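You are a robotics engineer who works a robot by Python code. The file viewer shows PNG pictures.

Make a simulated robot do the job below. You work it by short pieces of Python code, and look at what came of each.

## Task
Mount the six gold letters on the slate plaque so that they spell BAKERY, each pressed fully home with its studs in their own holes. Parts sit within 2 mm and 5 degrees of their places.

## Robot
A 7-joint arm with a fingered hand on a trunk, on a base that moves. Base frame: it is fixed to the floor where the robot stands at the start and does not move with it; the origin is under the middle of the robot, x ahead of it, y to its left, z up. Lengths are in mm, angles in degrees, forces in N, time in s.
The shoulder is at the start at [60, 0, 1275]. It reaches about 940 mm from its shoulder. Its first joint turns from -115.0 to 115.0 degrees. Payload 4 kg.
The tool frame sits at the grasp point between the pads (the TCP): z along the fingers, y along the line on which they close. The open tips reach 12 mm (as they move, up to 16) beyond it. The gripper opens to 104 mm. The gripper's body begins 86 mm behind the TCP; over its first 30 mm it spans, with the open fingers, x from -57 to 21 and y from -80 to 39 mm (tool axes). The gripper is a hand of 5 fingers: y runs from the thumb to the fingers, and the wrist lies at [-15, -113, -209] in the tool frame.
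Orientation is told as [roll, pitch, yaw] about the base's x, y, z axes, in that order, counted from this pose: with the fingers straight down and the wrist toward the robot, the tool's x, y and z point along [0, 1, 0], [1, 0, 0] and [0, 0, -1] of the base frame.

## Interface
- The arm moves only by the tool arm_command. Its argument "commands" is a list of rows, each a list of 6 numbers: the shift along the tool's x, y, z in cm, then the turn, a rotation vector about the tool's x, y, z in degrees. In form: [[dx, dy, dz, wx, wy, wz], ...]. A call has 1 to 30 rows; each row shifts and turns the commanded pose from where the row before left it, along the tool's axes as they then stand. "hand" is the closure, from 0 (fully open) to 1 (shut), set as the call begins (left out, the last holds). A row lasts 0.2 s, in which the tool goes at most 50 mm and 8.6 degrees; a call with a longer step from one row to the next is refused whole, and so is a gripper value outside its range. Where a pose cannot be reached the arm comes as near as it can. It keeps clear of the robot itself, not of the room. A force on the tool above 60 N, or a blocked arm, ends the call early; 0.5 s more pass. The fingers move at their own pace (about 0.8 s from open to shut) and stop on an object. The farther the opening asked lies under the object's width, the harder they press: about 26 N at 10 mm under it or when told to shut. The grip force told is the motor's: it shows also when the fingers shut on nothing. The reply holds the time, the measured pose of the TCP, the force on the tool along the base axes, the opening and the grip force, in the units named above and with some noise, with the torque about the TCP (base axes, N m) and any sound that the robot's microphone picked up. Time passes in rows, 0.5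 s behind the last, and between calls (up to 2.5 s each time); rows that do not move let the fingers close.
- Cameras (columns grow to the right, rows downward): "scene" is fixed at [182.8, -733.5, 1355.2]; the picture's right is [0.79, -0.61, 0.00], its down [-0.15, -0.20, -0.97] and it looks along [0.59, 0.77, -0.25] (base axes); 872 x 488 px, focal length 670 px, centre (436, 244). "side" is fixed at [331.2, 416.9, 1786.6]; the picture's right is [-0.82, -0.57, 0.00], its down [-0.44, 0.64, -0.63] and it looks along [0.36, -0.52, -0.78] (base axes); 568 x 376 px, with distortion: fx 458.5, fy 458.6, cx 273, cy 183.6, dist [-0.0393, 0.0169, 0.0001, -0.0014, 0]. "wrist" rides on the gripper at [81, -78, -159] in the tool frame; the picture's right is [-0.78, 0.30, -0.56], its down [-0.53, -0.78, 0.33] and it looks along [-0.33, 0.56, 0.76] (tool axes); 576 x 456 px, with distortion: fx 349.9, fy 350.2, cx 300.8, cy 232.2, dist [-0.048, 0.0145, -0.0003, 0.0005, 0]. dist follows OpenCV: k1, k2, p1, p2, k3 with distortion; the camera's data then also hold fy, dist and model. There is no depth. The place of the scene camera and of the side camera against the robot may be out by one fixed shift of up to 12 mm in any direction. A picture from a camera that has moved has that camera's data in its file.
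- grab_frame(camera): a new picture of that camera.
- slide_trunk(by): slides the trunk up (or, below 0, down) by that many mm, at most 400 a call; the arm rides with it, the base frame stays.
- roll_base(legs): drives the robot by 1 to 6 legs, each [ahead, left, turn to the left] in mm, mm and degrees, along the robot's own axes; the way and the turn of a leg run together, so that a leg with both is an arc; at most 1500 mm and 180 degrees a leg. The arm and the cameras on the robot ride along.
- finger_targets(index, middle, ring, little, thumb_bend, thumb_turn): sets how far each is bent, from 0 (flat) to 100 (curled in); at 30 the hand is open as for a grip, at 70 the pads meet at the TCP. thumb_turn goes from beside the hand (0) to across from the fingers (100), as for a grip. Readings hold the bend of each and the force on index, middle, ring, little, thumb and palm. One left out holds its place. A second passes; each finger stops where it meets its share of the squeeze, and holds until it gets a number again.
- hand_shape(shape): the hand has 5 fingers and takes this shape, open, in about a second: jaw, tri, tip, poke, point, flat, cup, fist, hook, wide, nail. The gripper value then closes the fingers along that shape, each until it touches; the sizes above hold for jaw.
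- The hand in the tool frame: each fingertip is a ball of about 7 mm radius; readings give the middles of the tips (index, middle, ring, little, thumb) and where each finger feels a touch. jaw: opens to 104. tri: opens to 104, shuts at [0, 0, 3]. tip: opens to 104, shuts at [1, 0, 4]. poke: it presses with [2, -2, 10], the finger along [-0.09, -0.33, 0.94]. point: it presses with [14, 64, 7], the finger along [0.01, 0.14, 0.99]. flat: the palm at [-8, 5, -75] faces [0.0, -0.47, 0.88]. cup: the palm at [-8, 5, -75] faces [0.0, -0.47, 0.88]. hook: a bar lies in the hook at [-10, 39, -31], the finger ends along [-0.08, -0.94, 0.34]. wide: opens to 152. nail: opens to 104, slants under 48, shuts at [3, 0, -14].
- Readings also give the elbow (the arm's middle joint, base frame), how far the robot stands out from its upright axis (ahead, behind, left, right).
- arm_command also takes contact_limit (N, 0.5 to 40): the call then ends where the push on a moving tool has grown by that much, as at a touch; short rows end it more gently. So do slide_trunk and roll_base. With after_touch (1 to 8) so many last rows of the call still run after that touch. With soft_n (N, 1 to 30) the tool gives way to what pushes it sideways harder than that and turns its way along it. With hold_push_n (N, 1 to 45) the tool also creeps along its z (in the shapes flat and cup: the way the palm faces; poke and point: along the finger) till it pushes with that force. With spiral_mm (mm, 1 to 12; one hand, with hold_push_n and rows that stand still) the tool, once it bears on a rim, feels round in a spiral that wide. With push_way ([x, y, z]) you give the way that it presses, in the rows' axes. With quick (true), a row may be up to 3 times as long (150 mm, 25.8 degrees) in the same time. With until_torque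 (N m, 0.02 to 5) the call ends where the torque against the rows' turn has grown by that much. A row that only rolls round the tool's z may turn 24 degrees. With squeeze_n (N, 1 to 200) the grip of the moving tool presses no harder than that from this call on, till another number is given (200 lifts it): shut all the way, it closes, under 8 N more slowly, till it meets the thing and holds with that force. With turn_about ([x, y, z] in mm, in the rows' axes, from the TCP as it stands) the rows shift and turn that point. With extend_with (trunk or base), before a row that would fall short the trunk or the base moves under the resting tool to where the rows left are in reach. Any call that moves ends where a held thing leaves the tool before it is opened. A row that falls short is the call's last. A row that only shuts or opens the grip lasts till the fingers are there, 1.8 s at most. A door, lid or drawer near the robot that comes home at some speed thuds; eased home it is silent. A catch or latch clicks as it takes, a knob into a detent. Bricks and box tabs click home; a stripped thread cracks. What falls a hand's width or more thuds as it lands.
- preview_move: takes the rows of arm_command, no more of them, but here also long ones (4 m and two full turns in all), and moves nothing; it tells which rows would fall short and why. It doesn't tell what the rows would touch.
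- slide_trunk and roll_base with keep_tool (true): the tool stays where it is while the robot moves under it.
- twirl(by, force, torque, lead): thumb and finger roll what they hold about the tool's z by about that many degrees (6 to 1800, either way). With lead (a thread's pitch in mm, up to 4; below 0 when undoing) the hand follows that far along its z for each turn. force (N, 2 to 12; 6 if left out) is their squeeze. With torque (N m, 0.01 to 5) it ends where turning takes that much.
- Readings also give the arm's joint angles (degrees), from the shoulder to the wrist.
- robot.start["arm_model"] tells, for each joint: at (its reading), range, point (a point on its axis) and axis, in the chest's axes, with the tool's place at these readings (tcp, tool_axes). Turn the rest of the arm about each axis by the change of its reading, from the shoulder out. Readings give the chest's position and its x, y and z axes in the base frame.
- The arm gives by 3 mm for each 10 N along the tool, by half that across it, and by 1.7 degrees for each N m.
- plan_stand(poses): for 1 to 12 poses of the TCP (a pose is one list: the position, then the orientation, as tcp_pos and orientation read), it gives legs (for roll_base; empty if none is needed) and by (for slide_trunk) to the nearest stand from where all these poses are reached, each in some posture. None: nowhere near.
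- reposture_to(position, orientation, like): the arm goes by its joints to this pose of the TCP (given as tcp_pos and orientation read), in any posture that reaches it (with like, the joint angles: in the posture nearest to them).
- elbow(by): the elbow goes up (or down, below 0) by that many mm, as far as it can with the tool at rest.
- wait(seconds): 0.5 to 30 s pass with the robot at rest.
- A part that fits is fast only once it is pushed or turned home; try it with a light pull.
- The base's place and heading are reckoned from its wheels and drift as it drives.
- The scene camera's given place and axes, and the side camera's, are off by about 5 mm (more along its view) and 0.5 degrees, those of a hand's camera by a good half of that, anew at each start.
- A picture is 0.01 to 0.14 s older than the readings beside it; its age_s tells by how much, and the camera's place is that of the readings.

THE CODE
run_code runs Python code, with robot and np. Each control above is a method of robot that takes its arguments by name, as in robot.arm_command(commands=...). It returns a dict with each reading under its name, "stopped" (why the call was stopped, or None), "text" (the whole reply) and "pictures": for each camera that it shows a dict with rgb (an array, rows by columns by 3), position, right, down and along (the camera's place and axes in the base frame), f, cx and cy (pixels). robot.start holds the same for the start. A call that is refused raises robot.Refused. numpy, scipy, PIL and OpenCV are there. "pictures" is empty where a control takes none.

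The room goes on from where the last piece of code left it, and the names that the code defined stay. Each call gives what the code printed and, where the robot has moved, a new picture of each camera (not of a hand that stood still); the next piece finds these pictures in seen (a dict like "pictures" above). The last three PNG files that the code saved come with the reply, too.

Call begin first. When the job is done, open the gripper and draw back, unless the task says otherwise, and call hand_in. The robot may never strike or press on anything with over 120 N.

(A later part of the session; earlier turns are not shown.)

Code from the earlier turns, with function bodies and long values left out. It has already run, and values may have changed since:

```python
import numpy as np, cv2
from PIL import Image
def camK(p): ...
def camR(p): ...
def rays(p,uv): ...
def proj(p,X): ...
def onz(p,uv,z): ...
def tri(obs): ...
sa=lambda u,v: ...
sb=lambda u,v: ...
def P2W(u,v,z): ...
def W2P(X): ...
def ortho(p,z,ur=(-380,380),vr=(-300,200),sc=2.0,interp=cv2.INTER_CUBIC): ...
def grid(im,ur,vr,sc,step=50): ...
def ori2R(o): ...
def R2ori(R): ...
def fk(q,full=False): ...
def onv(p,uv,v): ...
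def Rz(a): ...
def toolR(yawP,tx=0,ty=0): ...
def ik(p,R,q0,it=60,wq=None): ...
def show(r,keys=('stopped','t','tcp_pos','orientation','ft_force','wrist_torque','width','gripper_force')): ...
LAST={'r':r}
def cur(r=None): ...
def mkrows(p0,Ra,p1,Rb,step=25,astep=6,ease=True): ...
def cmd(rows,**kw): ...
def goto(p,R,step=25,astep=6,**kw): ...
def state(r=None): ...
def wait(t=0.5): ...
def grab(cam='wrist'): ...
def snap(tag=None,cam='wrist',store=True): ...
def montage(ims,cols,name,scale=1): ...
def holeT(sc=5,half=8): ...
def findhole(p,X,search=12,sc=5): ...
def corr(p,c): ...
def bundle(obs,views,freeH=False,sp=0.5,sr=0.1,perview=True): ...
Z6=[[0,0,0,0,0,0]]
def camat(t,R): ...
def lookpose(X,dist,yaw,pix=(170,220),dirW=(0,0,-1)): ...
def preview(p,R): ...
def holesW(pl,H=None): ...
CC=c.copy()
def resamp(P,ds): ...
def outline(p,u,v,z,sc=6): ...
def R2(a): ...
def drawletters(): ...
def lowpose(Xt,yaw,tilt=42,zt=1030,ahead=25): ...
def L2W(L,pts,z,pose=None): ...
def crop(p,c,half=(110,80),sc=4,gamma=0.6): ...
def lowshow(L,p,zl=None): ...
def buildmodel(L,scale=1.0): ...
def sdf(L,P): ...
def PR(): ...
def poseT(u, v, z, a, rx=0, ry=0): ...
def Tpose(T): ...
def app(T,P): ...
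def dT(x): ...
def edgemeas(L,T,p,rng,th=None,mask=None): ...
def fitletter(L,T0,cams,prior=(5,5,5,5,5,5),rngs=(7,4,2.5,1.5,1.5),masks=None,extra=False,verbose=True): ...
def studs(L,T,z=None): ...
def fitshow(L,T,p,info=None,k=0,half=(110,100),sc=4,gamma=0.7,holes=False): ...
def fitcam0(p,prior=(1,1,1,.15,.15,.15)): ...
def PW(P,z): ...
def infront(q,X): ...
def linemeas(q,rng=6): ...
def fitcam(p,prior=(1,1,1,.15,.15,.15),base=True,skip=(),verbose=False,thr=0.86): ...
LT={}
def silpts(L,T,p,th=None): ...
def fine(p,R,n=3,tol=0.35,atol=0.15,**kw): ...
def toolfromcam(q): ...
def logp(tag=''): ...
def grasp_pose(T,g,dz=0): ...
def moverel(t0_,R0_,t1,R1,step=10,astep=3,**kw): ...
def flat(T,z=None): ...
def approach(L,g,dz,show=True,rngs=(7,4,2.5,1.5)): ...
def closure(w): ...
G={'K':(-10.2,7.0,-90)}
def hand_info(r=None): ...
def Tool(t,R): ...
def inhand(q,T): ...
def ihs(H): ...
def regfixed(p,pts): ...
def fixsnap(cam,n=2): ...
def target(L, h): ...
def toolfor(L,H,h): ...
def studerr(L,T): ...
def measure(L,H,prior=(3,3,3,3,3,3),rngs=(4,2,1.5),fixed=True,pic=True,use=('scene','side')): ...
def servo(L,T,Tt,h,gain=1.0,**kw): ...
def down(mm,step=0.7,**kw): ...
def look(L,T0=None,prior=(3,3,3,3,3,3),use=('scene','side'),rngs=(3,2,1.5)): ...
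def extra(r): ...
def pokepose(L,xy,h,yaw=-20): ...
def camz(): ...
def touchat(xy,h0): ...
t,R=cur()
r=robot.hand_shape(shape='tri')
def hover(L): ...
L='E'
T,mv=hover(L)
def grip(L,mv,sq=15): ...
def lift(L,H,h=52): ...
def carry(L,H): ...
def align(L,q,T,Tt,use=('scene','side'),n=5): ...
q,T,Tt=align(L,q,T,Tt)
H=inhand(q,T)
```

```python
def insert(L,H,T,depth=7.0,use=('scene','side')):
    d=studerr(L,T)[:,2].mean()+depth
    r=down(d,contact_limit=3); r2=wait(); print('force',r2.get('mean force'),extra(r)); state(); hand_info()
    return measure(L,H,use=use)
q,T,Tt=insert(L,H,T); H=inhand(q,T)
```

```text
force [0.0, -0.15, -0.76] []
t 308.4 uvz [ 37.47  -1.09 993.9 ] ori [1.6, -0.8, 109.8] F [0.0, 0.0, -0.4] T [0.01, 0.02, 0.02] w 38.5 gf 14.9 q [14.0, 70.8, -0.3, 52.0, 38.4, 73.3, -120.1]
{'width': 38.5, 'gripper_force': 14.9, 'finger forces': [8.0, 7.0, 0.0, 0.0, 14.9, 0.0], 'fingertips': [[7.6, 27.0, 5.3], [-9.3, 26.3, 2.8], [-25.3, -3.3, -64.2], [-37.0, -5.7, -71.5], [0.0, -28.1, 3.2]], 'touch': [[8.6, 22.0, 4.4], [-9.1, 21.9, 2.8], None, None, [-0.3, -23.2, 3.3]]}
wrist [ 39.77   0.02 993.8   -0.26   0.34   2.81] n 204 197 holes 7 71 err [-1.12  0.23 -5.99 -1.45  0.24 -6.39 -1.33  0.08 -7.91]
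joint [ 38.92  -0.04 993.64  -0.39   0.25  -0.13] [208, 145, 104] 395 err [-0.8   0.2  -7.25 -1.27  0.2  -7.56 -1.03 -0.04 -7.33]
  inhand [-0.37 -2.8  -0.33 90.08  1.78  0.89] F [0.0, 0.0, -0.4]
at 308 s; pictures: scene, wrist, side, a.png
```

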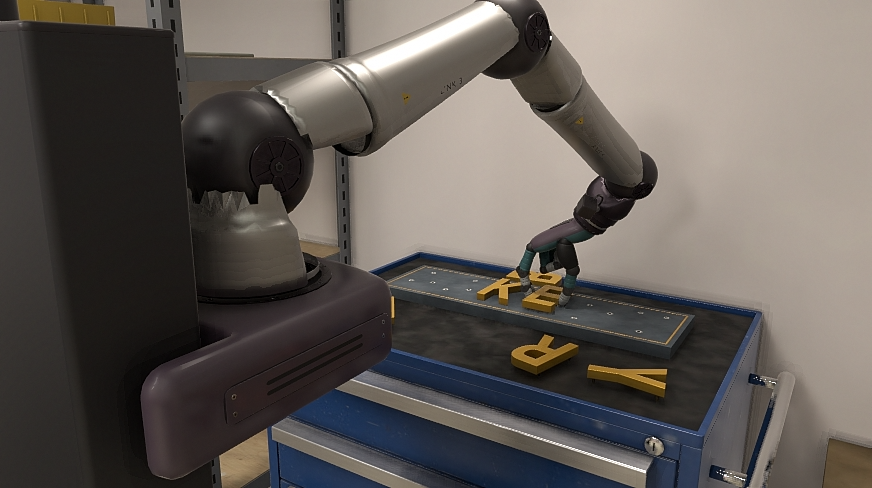

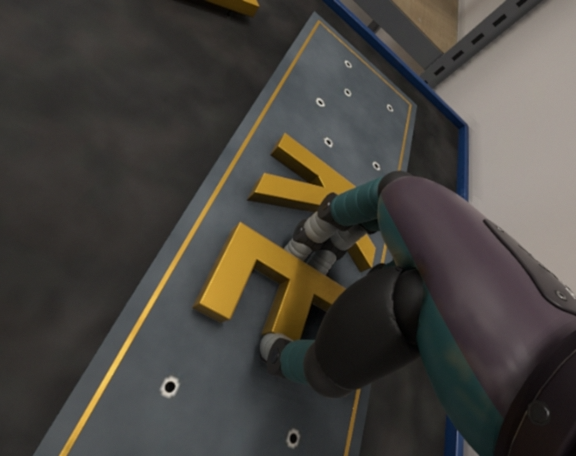

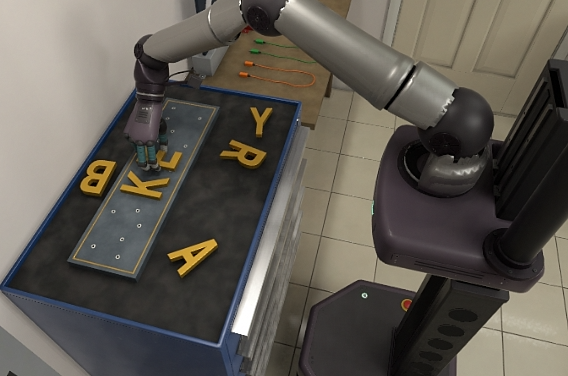

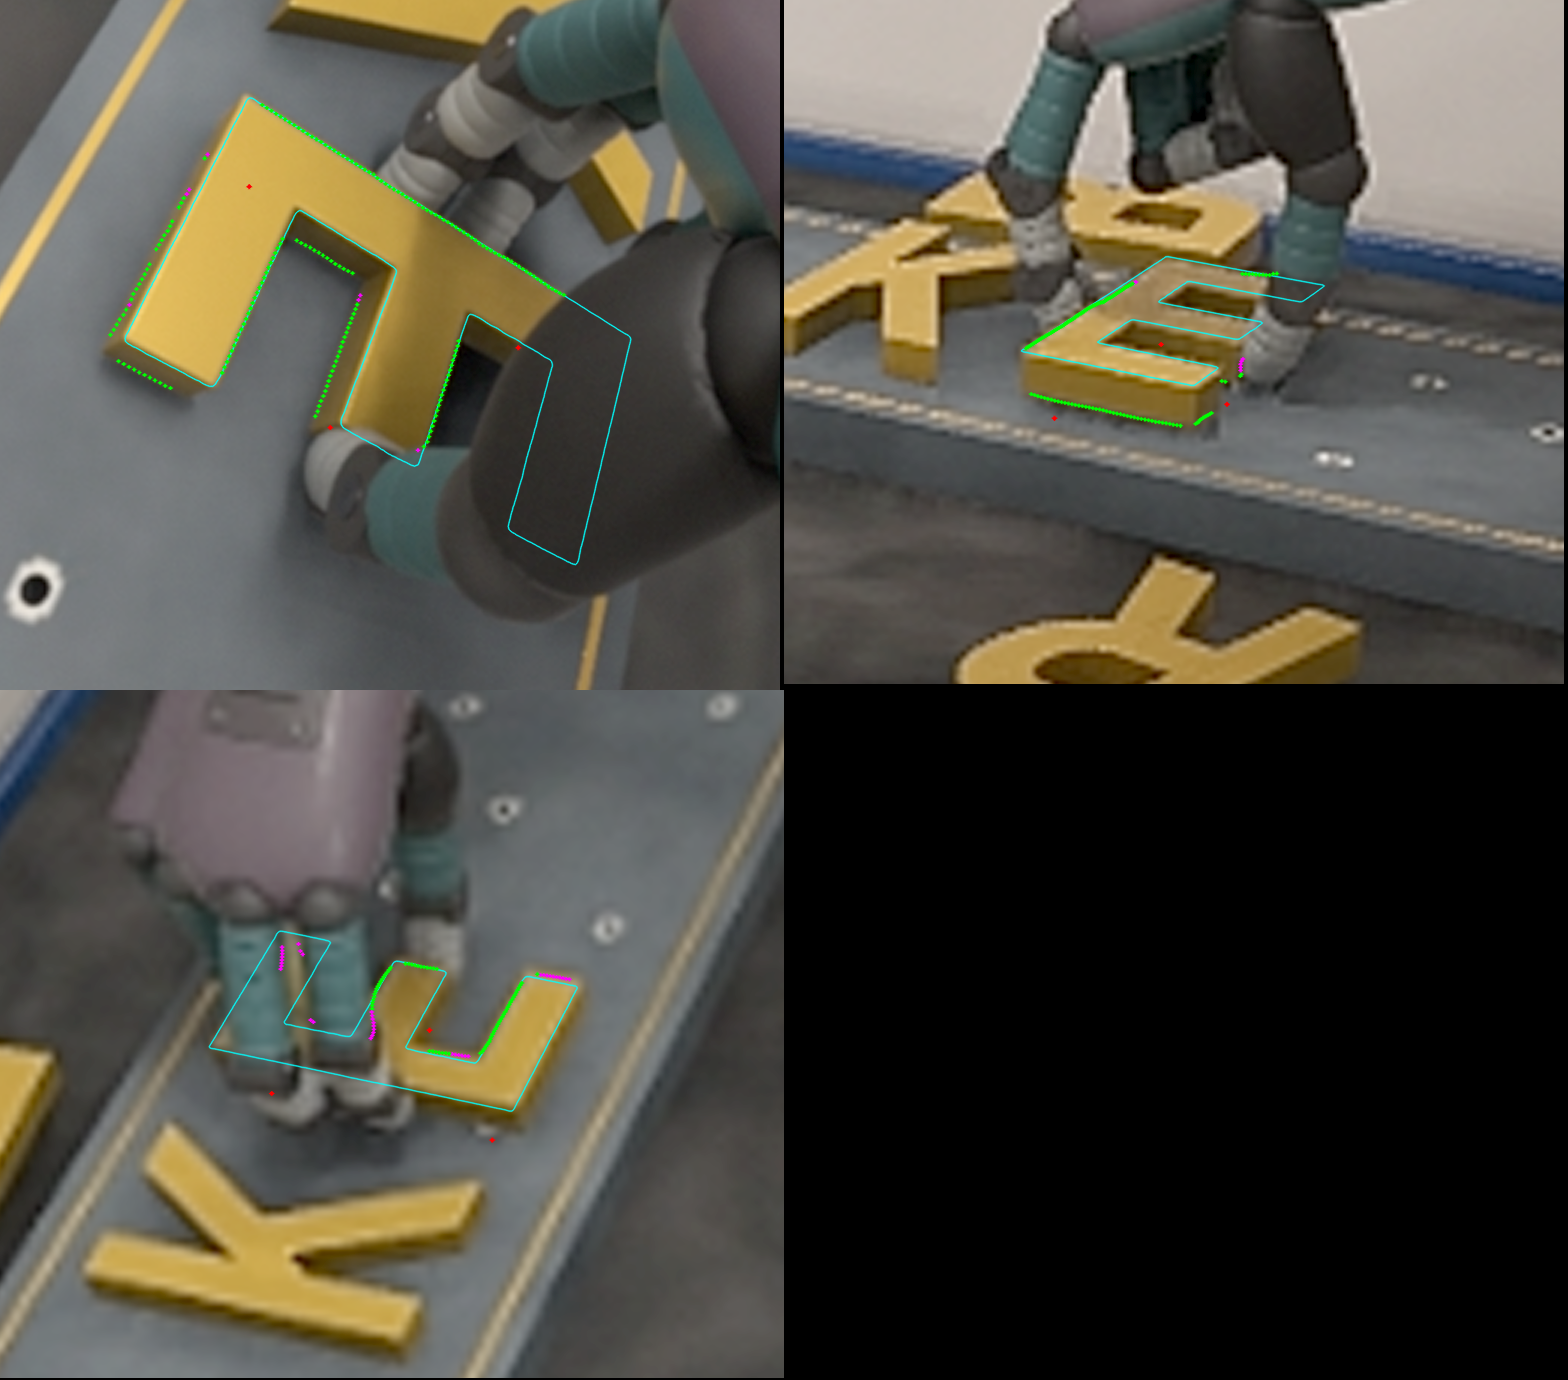

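```python
def release(L,w):
    cmd(Z6*4,hand=closure(w)); hand_info(); print(extra(LAST['r']))
    down(-32,step=4); wait(); state()
    return look(L)
q,T=release(L,53)
import shutil; shutil.copy('a.png','b.png')
G['R']=(-4.7,-10.0,-90,62)
L='R'; goto(cur()[0]+[0,0,30],cur()[1]); T,mv=hover(L)
```

```text
{'width': 53.6, 'gripper_force': 0.0, 'finger forces': [0.0, 0.0, 0.0, 0.0, 0.0, 0.0], 'fingertips': [[8.4, 34.1, 4.4], [-8.8, 33.1, 4.9], [-24.9, -7.7, -55.7], [-36.6, -8.4, -61.7], [-1.0, -34.3, 2.3]]}
[]
t 312.4 uvz [  36.65   -1.   1026.3 ] ori [1.6, -0.8, 109.8] F [0.8, 1.1, 0.6] T [-0.01, 0.01, -0.03] w 53.6 gf 0.0 q [14.0, 67.3, -0.1, 53.3, 37.8, 75.0, -118.5]
E wrist [ 39.52  -0.22 990.84   0.14   0.34   0.5 ] n 212 210 holes 6 77 err [ -0.76  -0.14  -9.77  -0.59  -0.14 -10.19  -0.67  -0.05 -10.28]
E joint [ 39.19  -0.11 990.53   0.29  -0.07  -0.38] [212, 190, 107] 484 err [ -0.84  -0.24 -10.64  -0.48  -0.24 -10.55  -0.66  -0.06 -10.37]
every row is in reach
goto err [ 1.21  2.3  -1.7 ] 0.20233123503406114
t 317.2 uvz [ 115.73 -177.5  1013.3 ] ori [-0.1, -0.4, 97.1] F [0.0, 0.7, -0.2] T [0.0, 0.01, 0.01] w 61.8 gf 0.0 q [28.9, 48.0, -1.4, 97.2, 45.3, 57.1, -140.0]
elbow [ 125.96 -361.21] 1510.7
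R pose [ 107.75 -183.51  982.79  167.33   -0.24   -0.19] n 312 283 rms 0.15 bias/th/sc [0.4 0.  0. ] sg [0.07 0.06 0.2  0.11 0.14 0.05]
shift [-1.68 -0.32 19.79] [ 0.41  0.19 -0.46]
R pose [ 108.14 -184.97  981.7   167.33   -0.35   -0.13] n 322 293 rms 0.18 bias/th/sc [0.41 0.   0.  ] sg [0.07 0.06 0.18 0.11 0.13 0.05]
shift [ 0.35 -0.1  14.02] [-0.32 -0.12  0.2 ]
t 318.6 uvz [ 115.24 -174.23  994.5 ] ori [0.1, 0.4, 97.8] F [0.6, 0.0, -0.6] T [-0.02, 0.01, 0.0] w 61.8 gf 0.0 q [27.9, 50.8, -2.0, 96.0, 45.8, 55.8, -141.1]
{'width': 61.8, 'gripper_force': 0.0, 'finger forces': [0.1, 0.0, 0.0, 0.1, 0.0, 0.0], 'fingertips': [[9.2, 38.0, 4.1], [-8.8, 39.0, 4.5], [-24.9, -7.7, -55.7], [-36.6, -8.4, -61.7], [0.1, -39.0, 3.3]]}
at 319 s; pictures: scene, wrist, side, b.png, a.png
```

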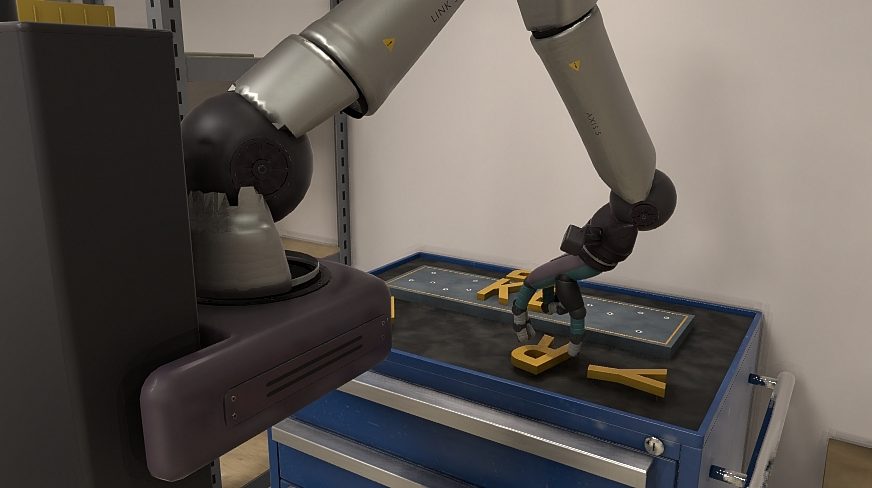

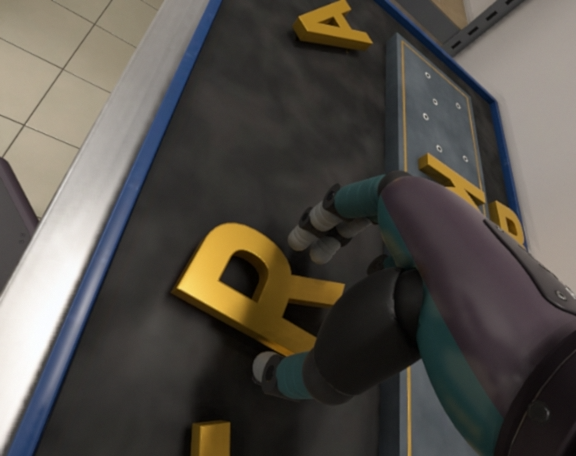

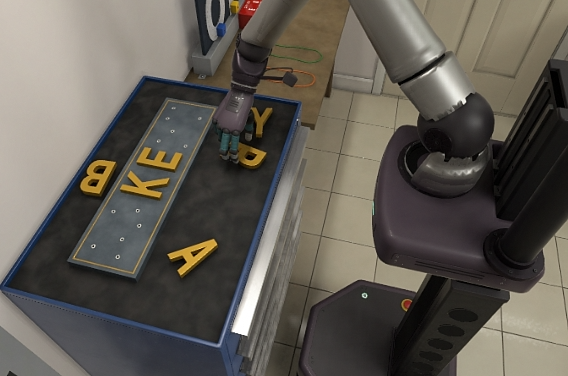

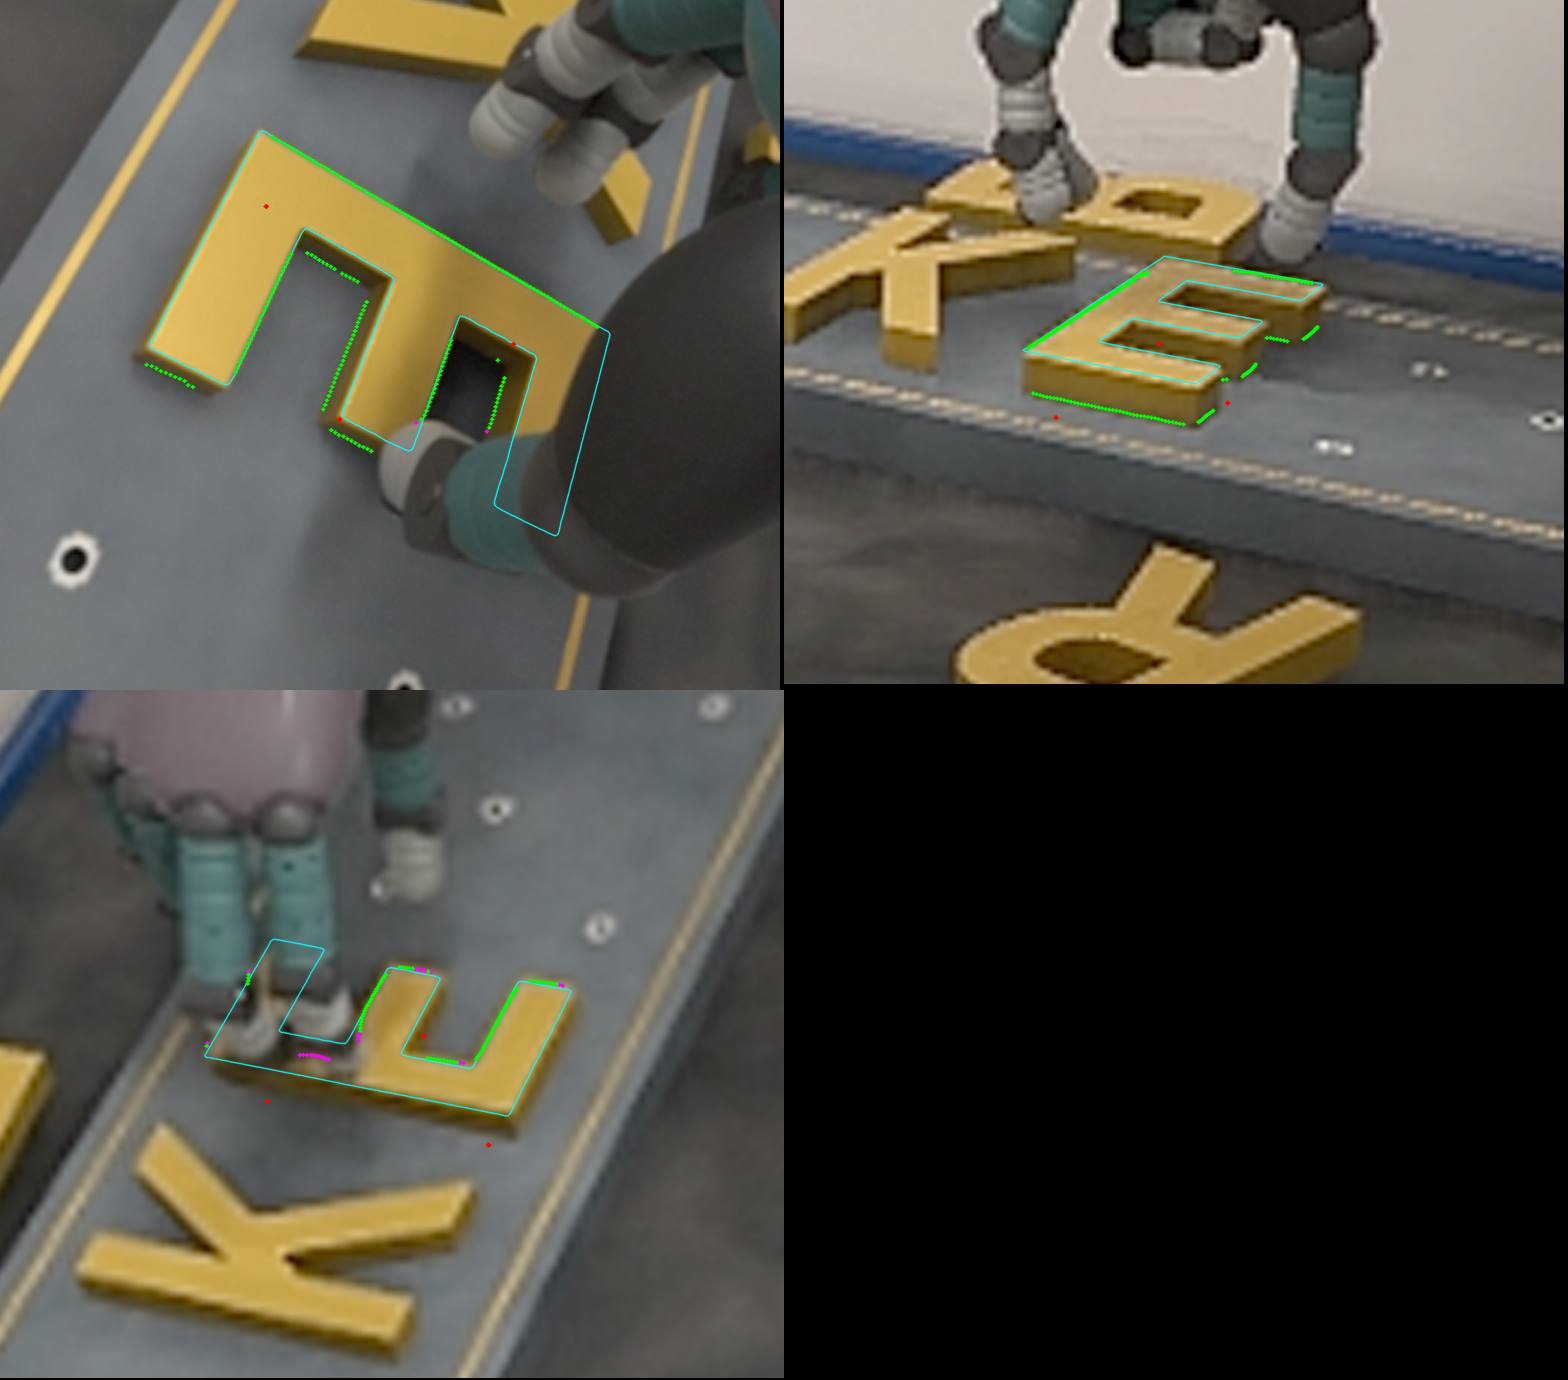

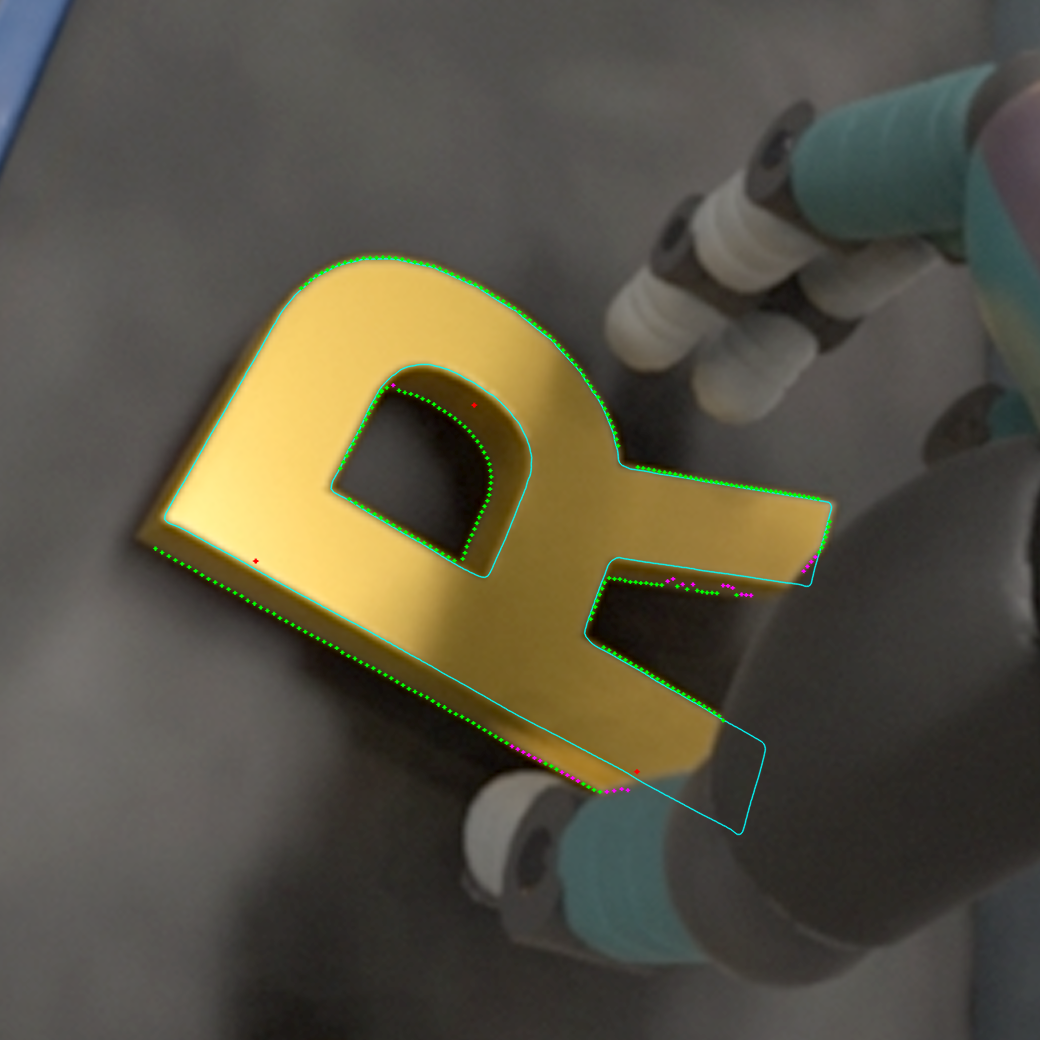

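```python
H=grip(L,mv)
if H is not None and LAST['r']['gripper_force']>10 and abs(ihs(H)[4:]).max()<4: H=lift(L,H,68)
```

```text
R pose [ 109.36 -185.1   981.22  167.02   -0.03   -0.26] n 296 281 rms 0.20 bias/th/sc [0.49 0.   0.  ] sg [0.07 0.06 0.17 0.13 0.13 0.06]
shift [-0.56  0.58  0.42] [-0.04  0.11  0.45]
t 320.9 uvz [ 118.   -176.85  980.  ] ori [0.0, 0.0, 97.7] F [-0.7, 0.6, 0.4] T [0.02, 0.03, -0.04] w 61.8 gf 0.1 q [28.8, 52.7, -1.3, 95.7, 46.4, 54.6, -142.8]
{'width': 43.1, 'gripper_force': 5.7, 'finger forces': [3.2, 2.2, 0.0, 0.0, 5.6, 0.0], 'fingertips': [[8.9, 28.7, 3.7], [-8.3, 26.8, 3.7], [-24.3, -6.0, -64.9], [-36.8, -5.4, -70.6], [-0.7, -30.6, 3.0]], 'touch': [[11.3, 24.4, 4.2], [-11.7, 22.1, 2.9], None, None, [0.5, -24.6, 2.6]]}
R pose [ 112.35 -186.34  981.41  169.73   -0.9    -0.26] n 294 277 rms 0.20 bias/th/sc [ 0.36  0.   -0.  ] sg [0.07 0.06 0.19 0.18 0.18 0.07]
{'width': 41.4, 'gripper_force': 14.8, 'finger forces': [7.8, 6.2, 0.0, 0.0, 14.3, 0.0], 'fingertips': [[8.9, 28.7, 3.7], [-7.6, 26.5, 3.0], [-24.7, -4.5, -64.6], [-37.1, -5.2, -70.5], [-0.4, -30.4, 2.7]], 'touch': [[10.5, 23.9, 3.8], [-10.2, 21.2, 3.0], None, None, [0.0, -25.0, 3.2]]}
R pose [ 112.11 -186.57  981.62  169.32   -1.07   -0.72] n 293 269 rms 0.20 bias/th/sc [ 0.31  0.   -0.  ] sg [0.08 0.07 0.19 0.19 0.18 0.07]
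inhand [ 10.13   2.35  -1.32 -88.13  -1.     0.89]
t 327.9 uvz [ 117.4  -176.73 1050.2 ] ori [0.0, 0.0, 97.7] F [-0.4, -1.3, -0.2] T [-0.03, 0.04, -0.03] w 41.4 gf 15.1 q [27.3, 43.3, -3.5, 97.5, 44.1, 60.8, -137.4]
{'width': 41.4, 'gripper_force': 15.1, 'finger forces': [7.8, 6.2, 0.0, 0.1, 14.5, 0.1], 'fingertips': [[8.9, 28.7, 3.7], [-7.6, 26.5, 3.0], [-24.7, -4.5, -64.6], [-37.1, -5.2, -70.5], [-0.4, -30.4, 2.7]], 'touch': [[10.0, 23.8, 3.8], [-9.8, 21.9, 3.1], None, None, [-0.9, -25.0, 2.3]]}
R pose [ 111.44 -186.01 1050.37  170.14   -2.48   -0.26] n 298 266 rms 0.23 bias/th/sc [ 0.04 -0.    0.  ] sg [0.09 0.09 0.22 0.18 0.19 0.07]
inhand [  9.88   2.51  -0.91 -87.32  -2.52   0.83]
at 328 s; pictures: scene, wrist, side, a.png
```

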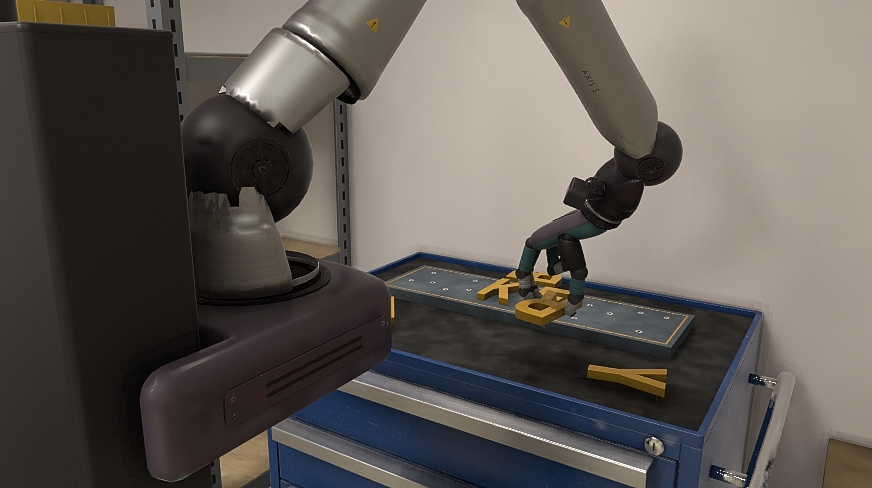

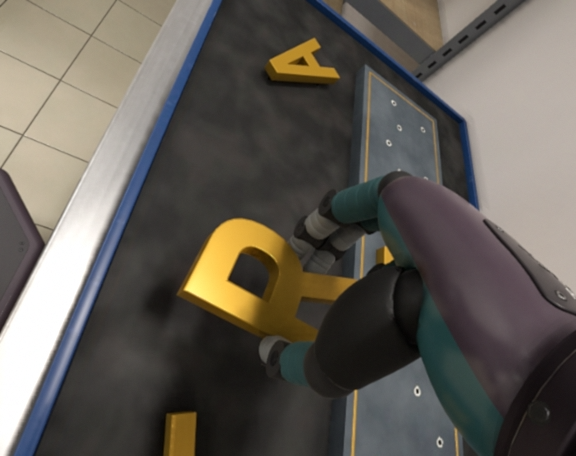

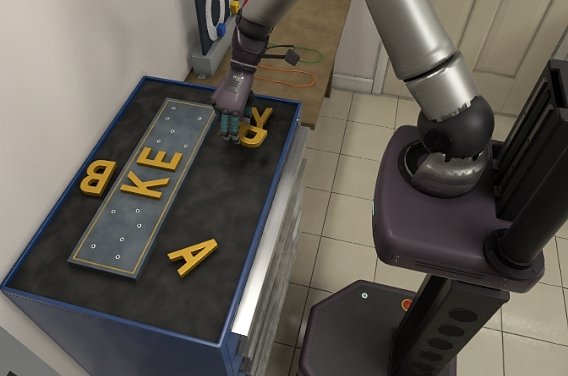

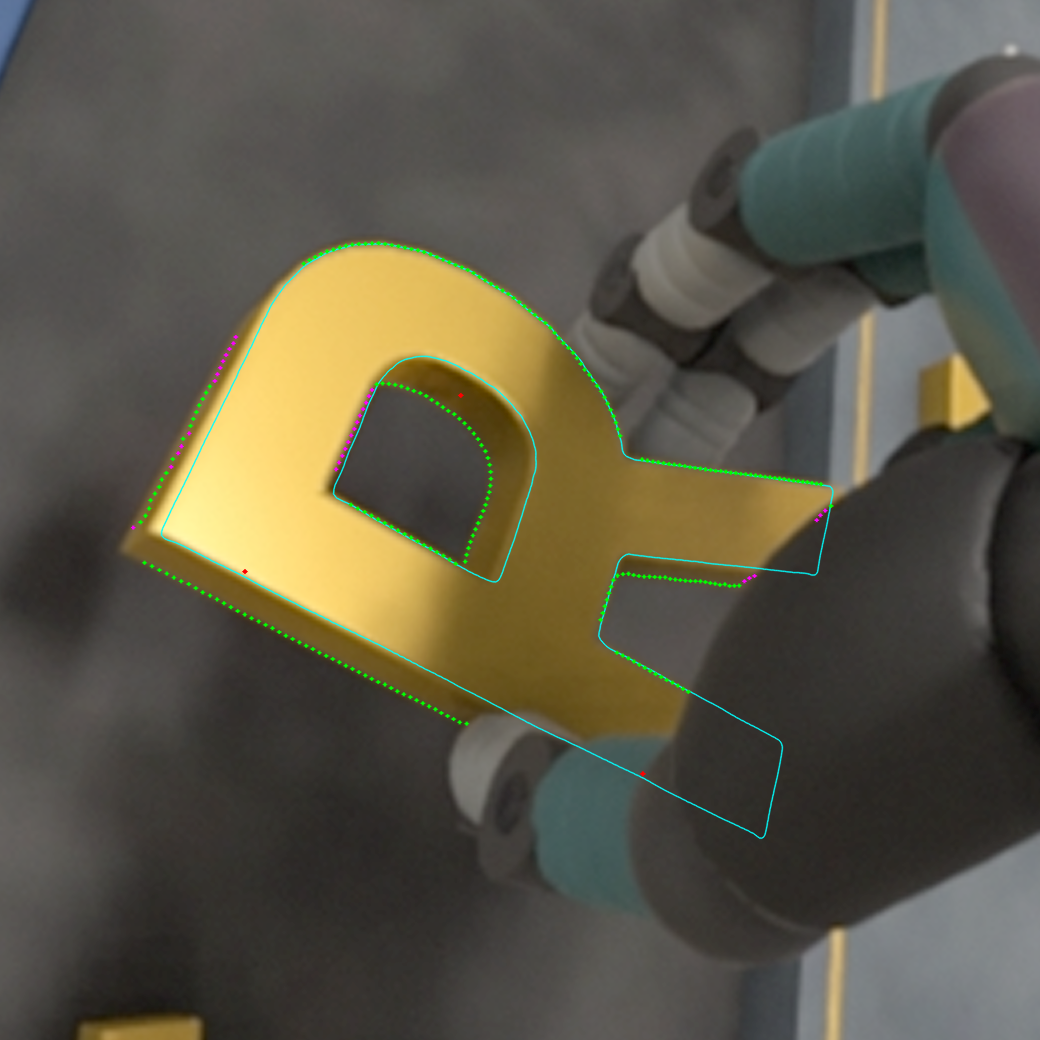

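```python
goto(P2W(115,-90,1050),toolR(0),step=15,astep=4); hand_info()
q,T,Tt=carry(L,H)
q,T,Tt=align(L,q,T,Tt); H=inhand(q,T)
```

```text
{'width': 41.3, 'gripper_force': 15.2, 'finger forces': [7.8, 6.2, 0.1, 0.0, 14.2, 0.0], 'fingertips': [[8.9, 28.7, 3.7], [-7.6, 26.5, 3.0], [-24.7, -4.5, -64.6], [-37.1, -5.2, -70.5], [-0.4, -30.4, 2.7]], 'touch': [[10.7, 23.6, 4.5], [-10.5, 21.1, 2.3], None, None, [-0.1, -24.4, 3.5]]}
every row is in reach
t 340.0 uvz [ 117.32   -9.46 1018.4 ] ori [-2.5, -0.9, -72.4] F [-0.1, -0.1, 0.3] T [-0.02, -0.01, -0.01] w 40.3 gf 15.1 q [-3.7, 60.5, -6.3, 68.6, 142.6, -61.3, -66.4]
{'width': 40.3, 'gripper_force': 15.1, 'finger forces': [7.8, 6.4, 0.0, 0.1, 14.2, 0.0], 'fingertips': [[8.6, 28.2, 4.0], [-7.7, 26.7, 3.6], [-25.0, -3.8, -65.4], [-37.1, -5.2, -70.5], [-0.9, -29.7, 3.2]], 'touch': [[9.9, 24.0, 3.9], [-10.3, 21.9, 4.2], None, None, [-1.3, -24.3, 3.1]]}
elbow [ -17.49 -283.75] 1452.3
wrist [ 119.79   -0.44 1020.61   -0.06   -2.01   -0.01] n 292 285 holes 2 49 err [-0.17 -1.2  18.57 -0.25 -1.16 21.02 -0.2  -1.23 19.28]
joint [ 120.39   -0.98 1019.02   -0.49   -3.24   -1.54] [265, 178, 142] 558 err [ 1.26 -2.12 15.83  0.61 -2.01 19.76  1.06 -2.4  18.04]
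  inhand [  9.3    2.59   0.57 -87.72   0.77  -0.82] F [-0.1, -0.1, 0.3]
wrist [ 119.65    0.64 1008.68   -0.02    2.97    2.24] n 293 276 holes 2 54 err [-1.15  1.72 10.06 -1.25  1.82  6.43 -1.21  1.78  7.46]
joint [ 120.23    0.26 1006.99   -0.63    1.41    0.46] [289, 193, 140] 553 err [ 0.39  1.01  6.9  -0.39  1.03  5.18  0.16  0.58  6.08]
  inhand [  9.45   2.65   0.39 -88.27  -0.7   -0.36] F [-0.3, 1.5, 0.1]
wrist [ 119.43    0.88 1006.7     0.44    2.64    2.11] n 293 272 holes 2 52 err [-1.57  1.69  7.85 -1.09  1.76  4.61 -1.46  2.05  5.47]
joint [ 120.01    0.51 1004.96   -0.18    0.92    0.18] [288, 198, 142] 540 err [ 0.04  0.92  4.51 -0.18  0.93  3.38 -0.03  0.8   4.06]
  inhand [  9.52   2.57   0.28 -88.27  -0.55  -0.42] F [0.2, -0.3, -1.1]
wrist [ 119.35    1.26 1005.7     0.5     2.14    1.87] n 293 275 holes 2 53 err [-1.59  1.87  6.5  -1.03  1.92  3.87 -1.45  2.26  4.46]
joint [ 119.96    0.85 1003.95   -0.04    0.63    0.03] [292, 197, 143] 521 err [-0.03  1.1   3.29 -0.08  1.11  2.52 -0.05  1.08  3.05]
  inhand [  9.53   2.58   0.34 -88.16  -0.83  -0.22] F [-0.9, -0.8, 0.0]
wrist [ 119.56    0.63 1005.6     0.47    1.77    2.06] n 292 274 holes 2 50 err [-1.45  1.12  6.28 -0.92  1.15  4.09 -1.32  1.48  4.23]
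joint [ 120.25    0.18 1003.68   -0.12    0.26    0.2 ] [288, 196, 143] 519 err [0.23 0.32 2.89 0.09 0.32 2.57 0.19 0.24 2.65]
  inhand [  9.44   2.73   0.61 -88.28  -0.7   -0.42] F [0.0, 0.0, -0.8]
at 343 s; pictures: scene, wrist, side, a.png
```

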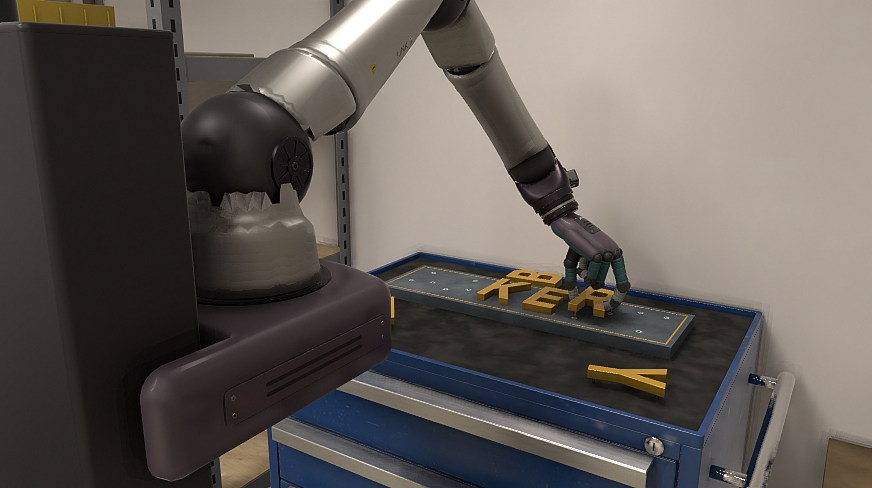

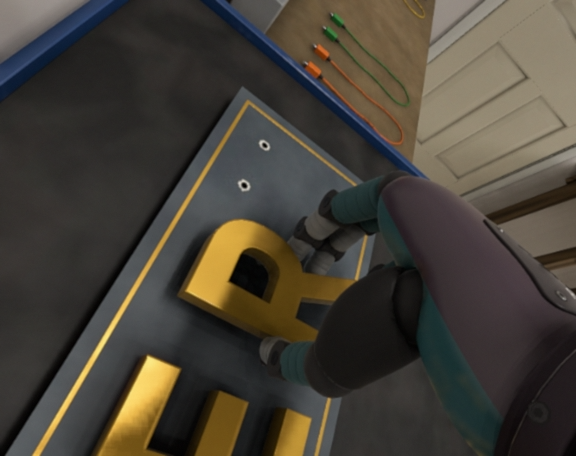

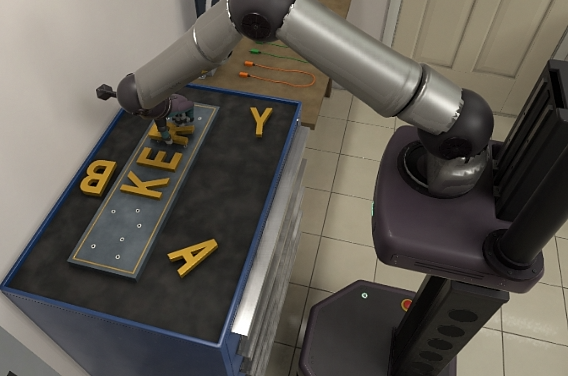

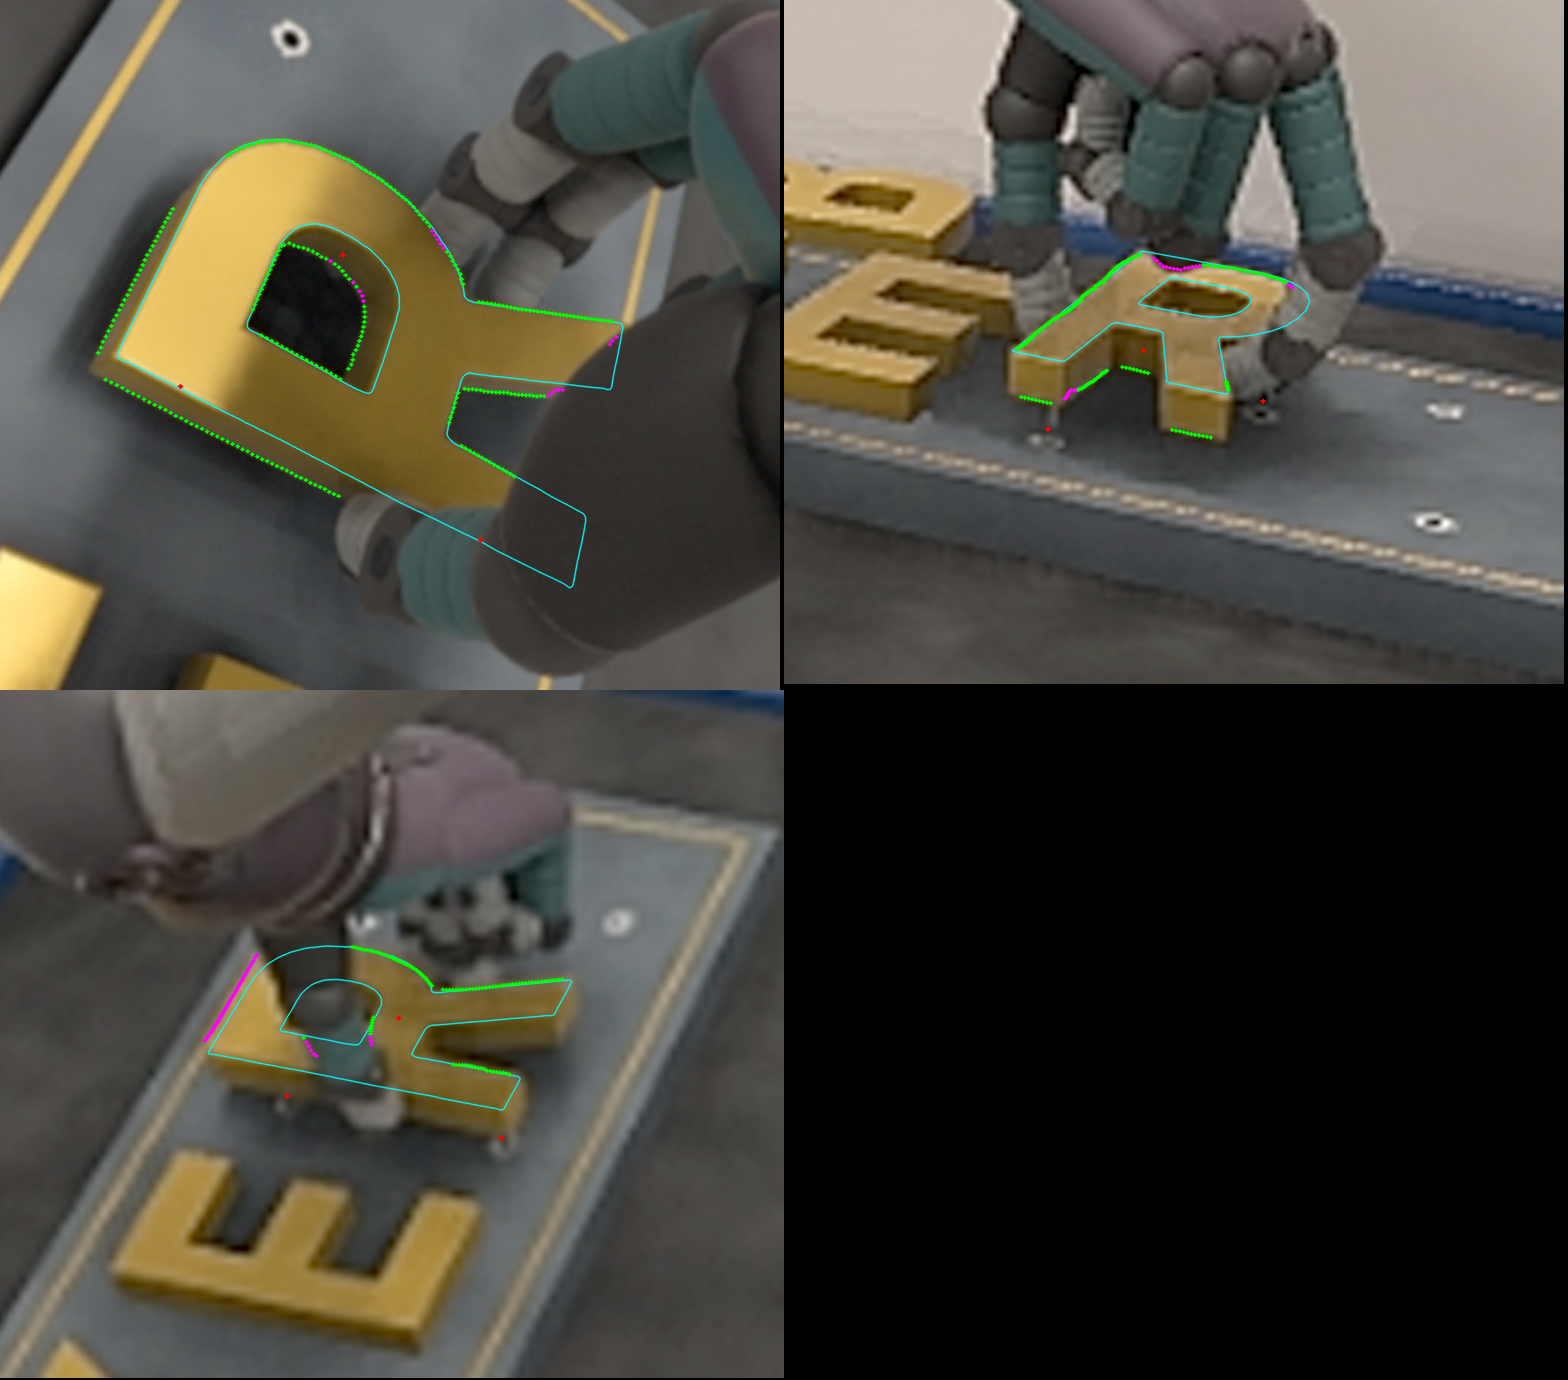

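```python
q,T,Tt=insert(L,H,T,6.5); H=inhand(q,T)
```

```text
force [1.51, -0.36, 0.25] []
t 346.8 uvz [117.41  -9.49 994.8 ] ori [-1.0, 0.2, -71.5] F [0.9, 0.6, -0.2] T [-0.01, -0.03, 0.03] w 39.9 gf 15.4 q [-3.1, 62.1, -5.8, 70.2, 141.3, -56.8, -64.1]
{'width': 39.9, 'gripper_force': 15.4, 'finger forces': [8.4, 8.6, 0.0, 0.0, 15.0, 0.0], 'fingertips': [[8.6, 28.2, 4.0], [-9.7, 25.7, 3.5], [-25.0, -3.8, -65.4], [-37.1, -5.2, -70.5], [0.2, -30.0, 2.7]], 'touch': [[11.4, 24.1, 4.5], [-11.4, 21.8, 3.2], None, None, [-0.3, -25.7, 2.3]]}
wrist [119.23  -0.55 995.88   0.15   1.25   1.07] n 273 259 holes 2 51 err [-1.25 -0.13 -4.08 -1.08 -0.12 -5.61 -1.21 -0.01 -5.26]
joint [119.74  -0.89 994.55  -0.19   0.25  -0.24] [271, 197, 143] 555 err [-0.07 -0.73 -6.41 -0.3  -0.73 -6.71 -0.14 -0.87 -6.33]
  inhand [  9.62   2.58   0.19 -88.4   -1.24  -0.53] F [0.9, 0.6, -0.2]
at 347 s; pictures: scene, wrist, side, a.png
```

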